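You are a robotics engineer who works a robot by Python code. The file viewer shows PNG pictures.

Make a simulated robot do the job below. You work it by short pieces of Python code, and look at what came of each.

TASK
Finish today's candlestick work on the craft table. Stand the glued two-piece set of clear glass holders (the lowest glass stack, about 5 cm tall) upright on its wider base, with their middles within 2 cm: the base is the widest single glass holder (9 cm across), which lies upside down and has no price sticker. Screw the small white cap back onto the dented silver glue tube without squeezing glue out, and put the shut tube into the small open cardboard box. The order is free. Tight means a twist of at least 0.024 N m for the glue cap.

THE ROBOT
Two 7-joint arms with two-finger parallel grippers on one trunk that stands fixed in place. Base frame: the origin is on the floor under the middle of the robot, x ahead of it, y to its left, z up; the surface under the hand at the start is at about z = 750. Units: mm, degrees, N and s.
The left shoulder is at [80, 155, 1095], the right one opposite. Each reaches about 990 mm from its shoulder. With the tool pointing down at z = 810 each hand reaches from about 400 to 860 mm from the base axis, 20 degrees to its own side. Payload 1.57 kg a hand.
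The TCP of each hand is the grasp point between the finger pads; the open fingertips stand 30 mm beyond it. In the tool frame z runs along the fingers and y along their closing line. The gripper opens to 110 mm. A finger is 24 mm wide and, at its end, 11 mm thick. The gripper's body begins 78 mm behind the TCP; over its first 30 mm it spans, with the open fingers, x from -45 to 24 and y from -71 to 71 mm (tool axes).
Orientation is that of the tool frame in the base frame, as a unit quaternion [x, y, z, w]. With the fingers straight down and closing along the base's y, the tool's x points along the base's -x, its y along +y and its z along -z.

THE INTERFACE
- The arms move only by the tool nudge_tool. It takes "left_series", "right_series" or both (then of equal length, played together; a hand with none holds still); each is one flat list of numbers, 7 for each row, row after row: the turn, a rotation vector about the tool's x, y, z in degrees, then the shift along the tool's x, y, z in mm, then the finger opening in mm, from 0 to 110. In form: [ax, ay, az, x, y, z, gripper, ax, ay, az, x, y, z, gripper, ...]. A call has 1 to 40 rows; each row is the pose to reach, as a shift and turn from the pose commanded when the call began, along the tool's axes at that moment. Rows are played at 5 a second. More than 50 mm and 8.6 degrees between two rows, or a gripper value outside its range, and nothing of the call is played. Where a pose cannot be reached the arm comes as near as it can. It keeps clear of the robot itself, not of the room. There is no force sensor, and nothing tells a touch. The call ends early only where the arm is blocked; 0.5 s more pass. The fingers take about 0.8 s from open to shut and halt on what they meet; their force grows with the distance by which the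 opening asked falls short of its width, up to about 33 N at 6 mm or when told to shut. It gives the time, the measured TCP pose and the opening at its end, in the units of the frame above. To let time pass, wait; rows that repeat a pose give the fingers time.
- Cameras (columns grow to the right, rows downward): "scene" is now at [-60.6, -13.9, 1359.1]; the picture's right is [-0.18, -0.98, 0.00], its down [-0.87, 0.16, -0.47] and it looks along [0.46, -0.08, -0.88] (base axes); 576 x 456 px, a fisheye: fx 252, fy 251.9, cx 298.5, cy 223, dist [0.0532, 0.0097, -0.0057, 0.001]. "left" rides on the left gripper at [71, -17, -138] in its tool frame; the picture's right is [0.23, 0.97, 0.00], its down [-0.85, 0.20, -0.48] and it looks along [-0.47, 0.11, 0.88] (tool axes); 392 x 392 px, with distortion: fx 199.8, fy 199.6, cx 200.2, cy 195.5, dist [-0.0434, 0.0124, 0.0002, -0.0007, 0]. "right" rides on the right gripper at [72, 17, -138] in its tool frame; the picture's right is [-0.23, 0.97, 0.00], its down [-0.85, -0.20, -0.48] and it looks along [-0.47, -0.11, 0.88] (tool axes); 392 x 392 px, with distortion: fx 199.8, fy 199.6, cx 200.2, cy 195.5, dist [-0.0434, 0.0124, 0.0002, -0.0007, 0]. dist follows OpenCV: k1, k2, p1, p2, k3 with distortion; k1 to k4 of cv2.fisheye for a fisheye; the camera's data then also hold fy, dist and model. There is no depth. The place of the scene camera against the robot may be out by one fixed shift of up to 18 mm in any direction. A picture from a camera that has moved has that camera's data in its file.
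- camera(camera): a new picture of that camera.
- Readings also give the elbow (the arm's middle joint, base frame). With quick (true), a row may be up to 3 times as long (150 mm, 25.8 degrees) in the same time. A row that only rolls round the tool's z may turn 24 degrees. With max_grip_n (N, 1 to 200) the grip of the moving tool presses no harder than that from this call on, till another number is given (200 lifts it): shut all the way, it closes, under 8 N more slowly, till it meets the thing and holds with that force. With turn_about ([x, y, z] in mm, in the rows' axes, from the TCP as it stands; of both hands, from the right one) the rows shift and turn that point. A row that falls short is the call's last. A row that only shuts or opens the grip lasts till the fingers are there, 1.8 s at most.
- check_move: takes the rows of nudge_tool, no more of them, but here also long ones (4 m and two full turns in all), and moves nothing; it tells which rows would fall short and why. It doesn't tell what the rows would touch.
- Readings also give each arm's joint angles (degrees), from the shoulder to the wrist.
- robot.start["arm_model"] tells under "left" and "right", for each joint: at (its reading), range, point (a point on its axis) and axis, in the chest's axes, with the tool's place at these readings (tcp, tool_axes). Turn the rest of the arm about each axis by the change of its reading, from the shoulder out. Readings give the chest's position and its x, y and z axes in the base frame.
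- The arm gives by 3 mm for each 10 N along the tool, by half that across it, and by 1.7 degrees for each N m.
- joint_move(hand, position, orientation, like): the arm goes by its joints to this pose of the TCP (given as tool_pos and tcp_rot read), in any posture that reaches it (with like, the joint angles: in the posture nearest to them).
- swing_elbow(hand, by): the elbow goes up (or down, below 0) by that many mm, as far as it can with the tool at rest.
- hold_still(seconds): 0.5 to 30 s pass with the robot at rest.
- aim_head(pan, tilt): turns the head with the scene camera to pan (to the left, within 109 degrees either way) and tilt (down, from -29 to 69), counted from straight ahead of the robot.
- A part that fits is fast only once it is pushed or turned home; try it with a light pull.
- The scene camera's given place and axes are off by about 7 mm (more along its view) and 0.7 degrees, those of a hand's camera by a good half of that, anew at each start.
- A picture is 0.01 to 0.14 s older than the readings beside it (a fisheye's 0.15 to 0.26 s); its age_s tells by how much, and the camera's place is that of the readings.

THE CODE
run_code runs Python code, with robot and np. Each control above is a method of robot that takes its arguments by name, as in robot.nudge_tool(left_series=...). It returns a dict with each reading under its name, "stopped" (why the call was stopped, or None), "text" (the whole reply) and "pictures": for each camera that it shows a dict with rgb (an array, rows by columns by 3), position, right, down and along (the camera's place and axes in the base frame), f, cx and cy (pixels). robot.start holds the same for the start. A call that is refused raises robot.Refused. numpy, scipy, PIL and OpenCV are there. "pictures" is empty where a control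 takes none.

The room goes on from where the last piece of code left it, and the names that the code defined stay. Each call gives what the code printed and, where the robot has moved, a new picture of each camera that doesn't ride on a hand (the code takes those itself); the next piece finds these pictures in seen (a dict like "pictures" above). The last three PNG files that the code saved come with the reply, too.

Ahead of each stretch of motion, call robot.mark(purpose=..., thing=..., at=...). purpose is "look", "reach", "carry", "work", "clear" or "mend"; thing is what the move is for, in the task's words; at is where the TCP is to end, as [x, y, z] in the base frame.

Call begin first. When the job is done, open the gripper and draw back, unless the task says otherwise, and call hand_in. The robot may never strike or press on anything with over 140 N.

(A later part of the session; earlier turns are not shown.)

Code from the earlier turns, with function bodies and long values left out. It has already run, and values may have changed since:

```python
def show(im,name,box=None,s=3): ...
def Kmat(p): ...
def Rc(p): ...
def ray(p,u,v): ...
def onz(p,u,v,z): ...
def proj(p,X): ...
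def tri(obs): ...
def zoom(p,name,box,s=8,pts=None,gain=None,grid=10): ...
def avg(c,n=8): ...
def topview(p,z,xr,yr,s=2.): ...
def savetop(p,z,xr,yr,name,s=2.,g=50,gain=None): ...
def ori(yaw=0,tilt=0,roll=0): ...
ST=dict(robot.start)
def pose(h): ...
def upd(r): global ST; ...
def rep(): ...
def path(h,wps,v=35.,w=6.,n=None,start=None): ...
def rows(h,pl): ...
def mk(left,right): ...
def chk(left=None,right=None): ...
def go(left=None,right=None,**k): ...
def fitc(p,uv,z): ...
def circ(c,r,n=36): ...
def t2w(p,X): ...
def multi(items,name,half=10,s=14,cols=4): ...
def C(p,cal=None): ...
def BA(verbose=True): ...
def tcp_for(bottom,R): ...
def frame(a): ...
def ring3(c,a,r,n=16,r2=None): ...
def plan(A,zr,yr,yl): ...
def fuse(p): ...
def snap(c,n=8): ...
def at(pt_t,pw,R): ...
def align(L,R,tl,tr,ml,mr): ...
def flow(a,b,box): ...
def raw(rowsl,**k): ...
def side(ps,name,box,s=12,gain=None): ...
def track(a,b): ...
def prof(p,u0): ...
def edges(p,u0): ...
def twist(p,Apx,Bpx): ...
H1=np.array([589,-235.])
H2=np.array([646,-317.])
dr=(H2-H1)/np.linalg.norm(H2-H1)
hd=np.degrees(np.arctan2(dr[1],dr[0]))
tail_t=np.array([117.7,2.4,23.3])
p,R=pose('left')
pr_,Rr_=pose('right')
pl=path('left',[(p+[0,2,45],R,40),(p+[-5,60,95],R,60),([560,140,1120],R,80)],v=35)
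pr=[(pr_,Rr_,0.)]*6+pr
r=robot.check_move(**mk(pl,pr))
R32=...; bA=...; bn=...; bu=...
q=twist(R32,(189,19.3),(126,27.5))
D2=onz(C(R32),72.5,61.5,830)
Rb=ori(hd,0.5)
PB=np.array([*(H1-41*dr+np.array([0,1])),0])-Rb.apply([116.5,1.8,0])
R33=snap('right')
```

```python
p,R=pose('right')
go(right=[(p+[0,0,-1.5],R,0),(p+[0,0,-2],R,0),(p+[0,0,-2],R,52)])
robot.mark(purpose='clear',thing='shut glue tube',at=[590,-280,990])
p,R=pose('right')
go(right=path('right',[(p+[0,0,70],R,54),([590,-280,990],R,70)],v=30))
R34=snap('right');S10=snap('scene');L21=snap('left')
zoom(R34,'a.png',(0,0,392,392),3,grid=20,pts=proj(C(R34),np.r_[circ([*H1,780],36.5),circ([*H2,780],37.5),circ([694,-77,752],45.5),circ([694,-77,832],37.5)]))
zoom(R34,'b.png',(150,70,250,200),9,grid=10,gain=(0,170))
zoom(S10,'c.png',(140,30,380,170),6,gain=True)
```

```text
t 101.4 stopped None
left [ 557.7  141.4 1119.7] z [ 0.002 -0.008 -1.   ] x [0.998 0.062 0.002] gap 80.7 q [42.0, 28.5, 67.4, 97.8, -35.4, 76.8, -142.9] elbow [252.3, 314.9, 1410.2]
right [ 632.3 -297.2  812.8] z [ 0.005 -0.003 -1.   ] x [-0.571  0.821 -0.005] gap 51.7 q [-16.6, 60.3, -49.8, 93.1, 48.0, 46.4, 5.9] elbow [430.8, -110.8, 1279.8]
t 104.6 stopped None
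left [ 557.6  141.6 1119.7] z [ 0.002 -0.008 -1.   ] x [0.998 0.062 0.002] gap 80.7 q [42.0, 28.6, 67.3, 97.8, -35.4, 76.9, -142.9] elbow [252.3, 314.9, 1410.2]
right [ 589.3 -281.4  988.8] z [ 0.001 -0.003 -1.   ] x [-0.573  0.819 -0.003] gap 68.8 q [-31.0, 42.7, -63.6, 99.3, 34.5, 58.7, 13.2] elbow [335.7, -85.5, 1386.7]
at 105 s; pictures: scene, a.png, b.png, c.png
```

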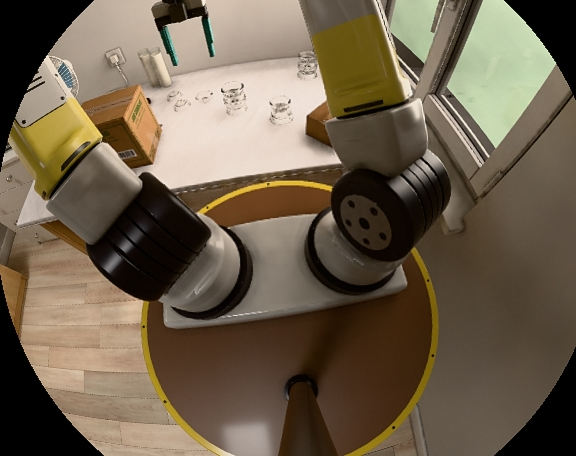

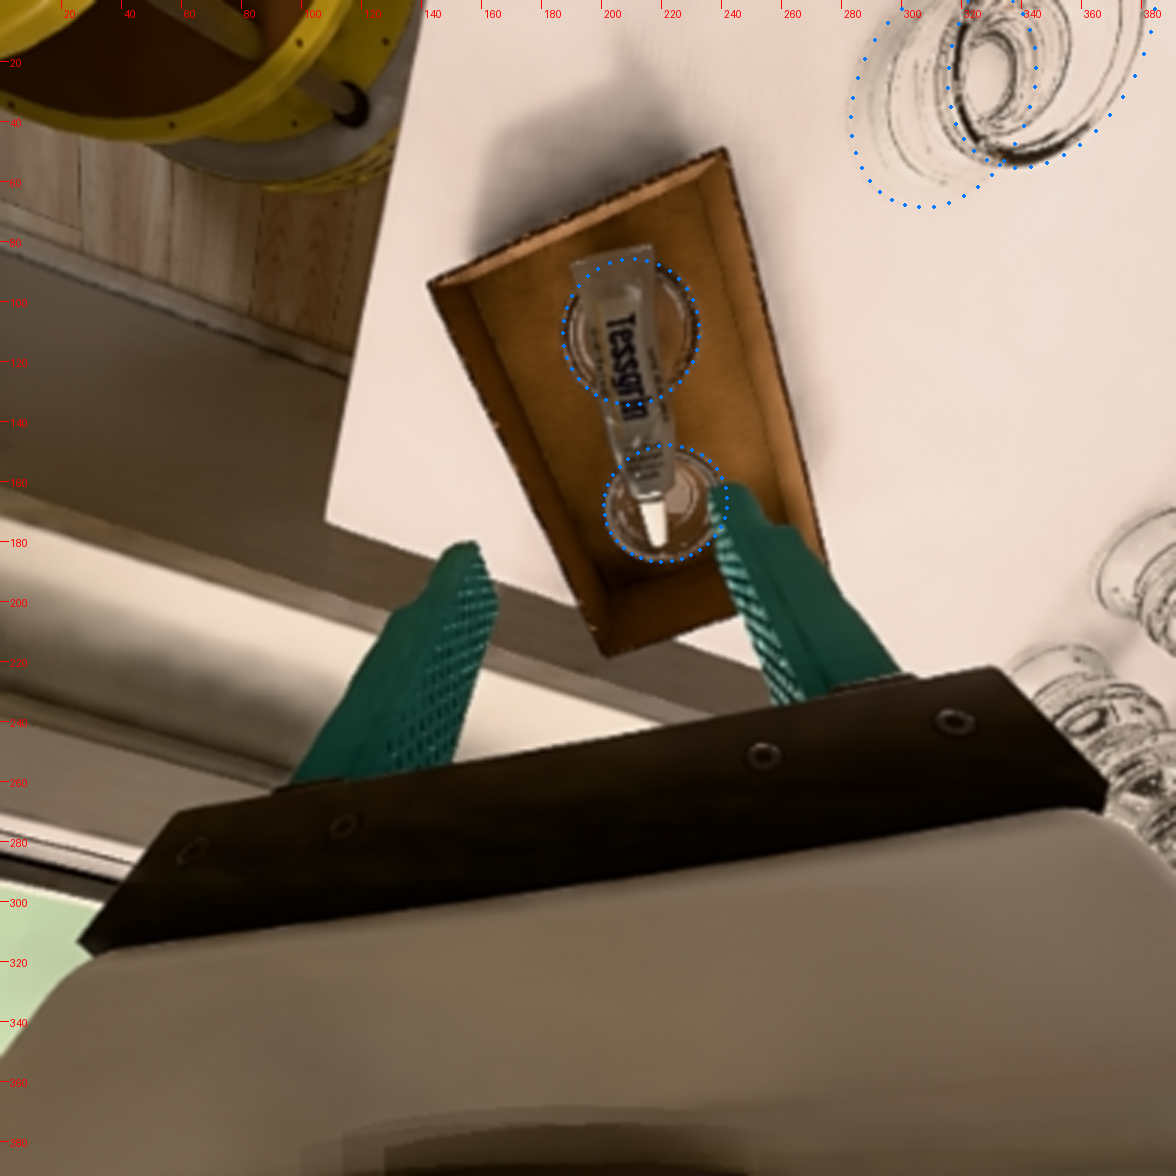

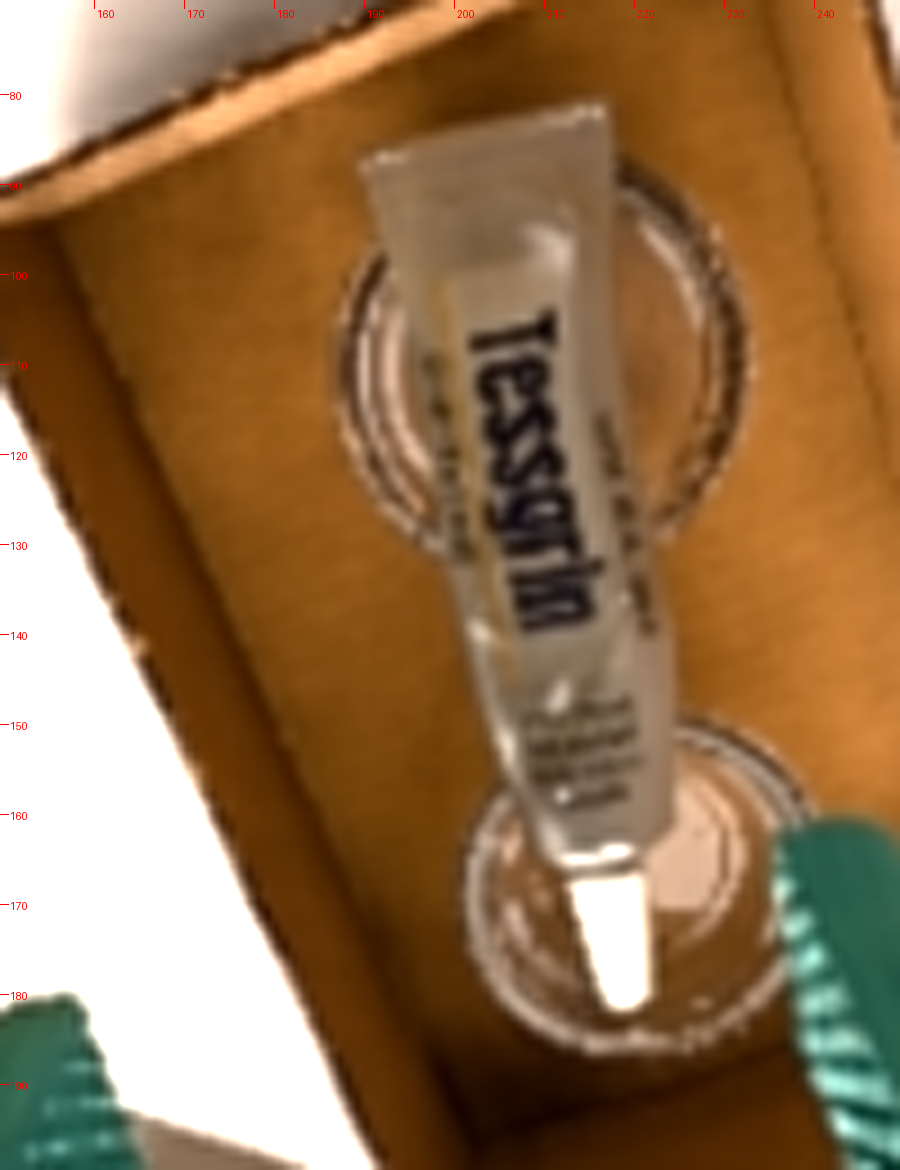

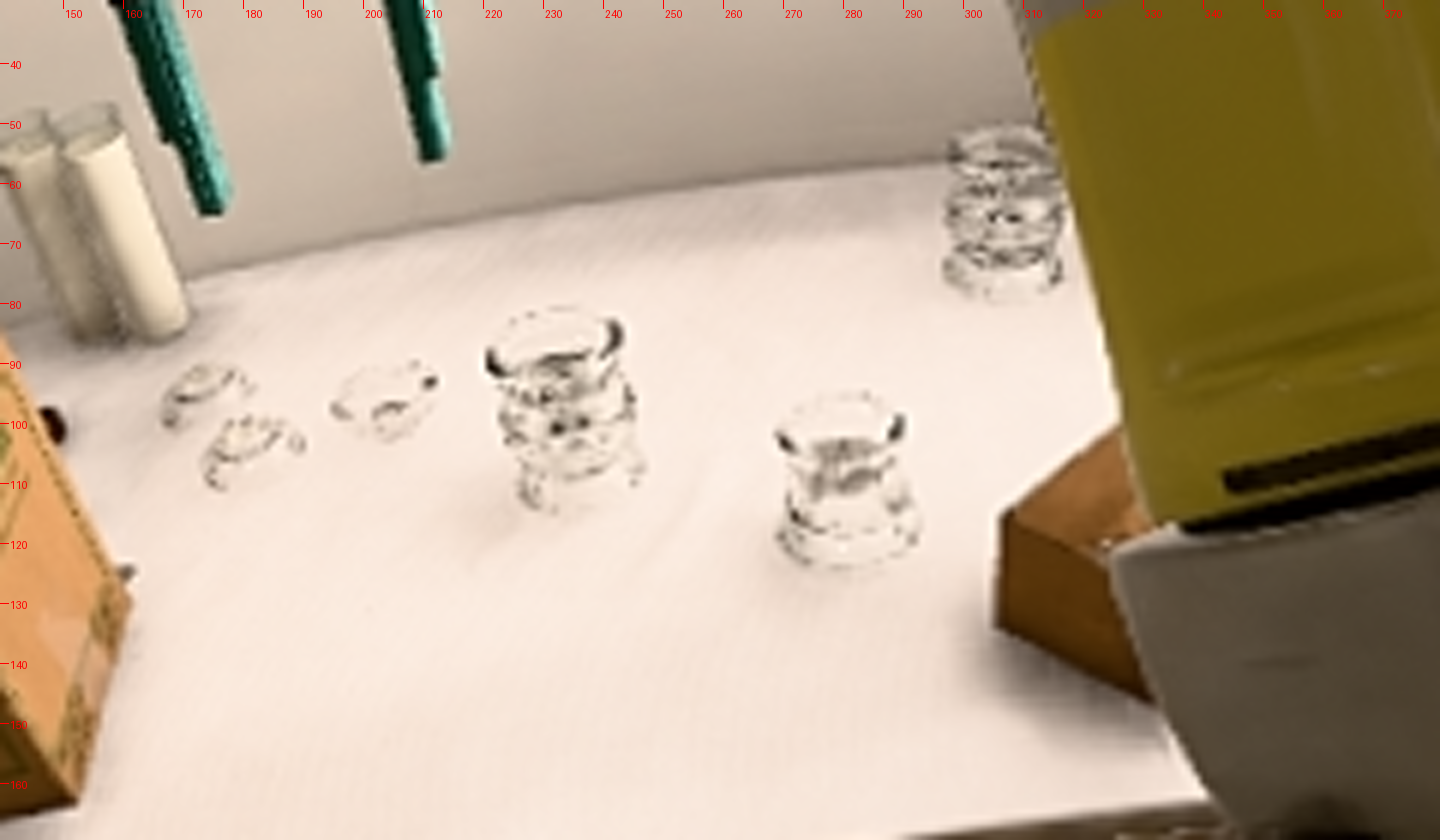

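Request:
hand_in()

```text
Handed in.
```

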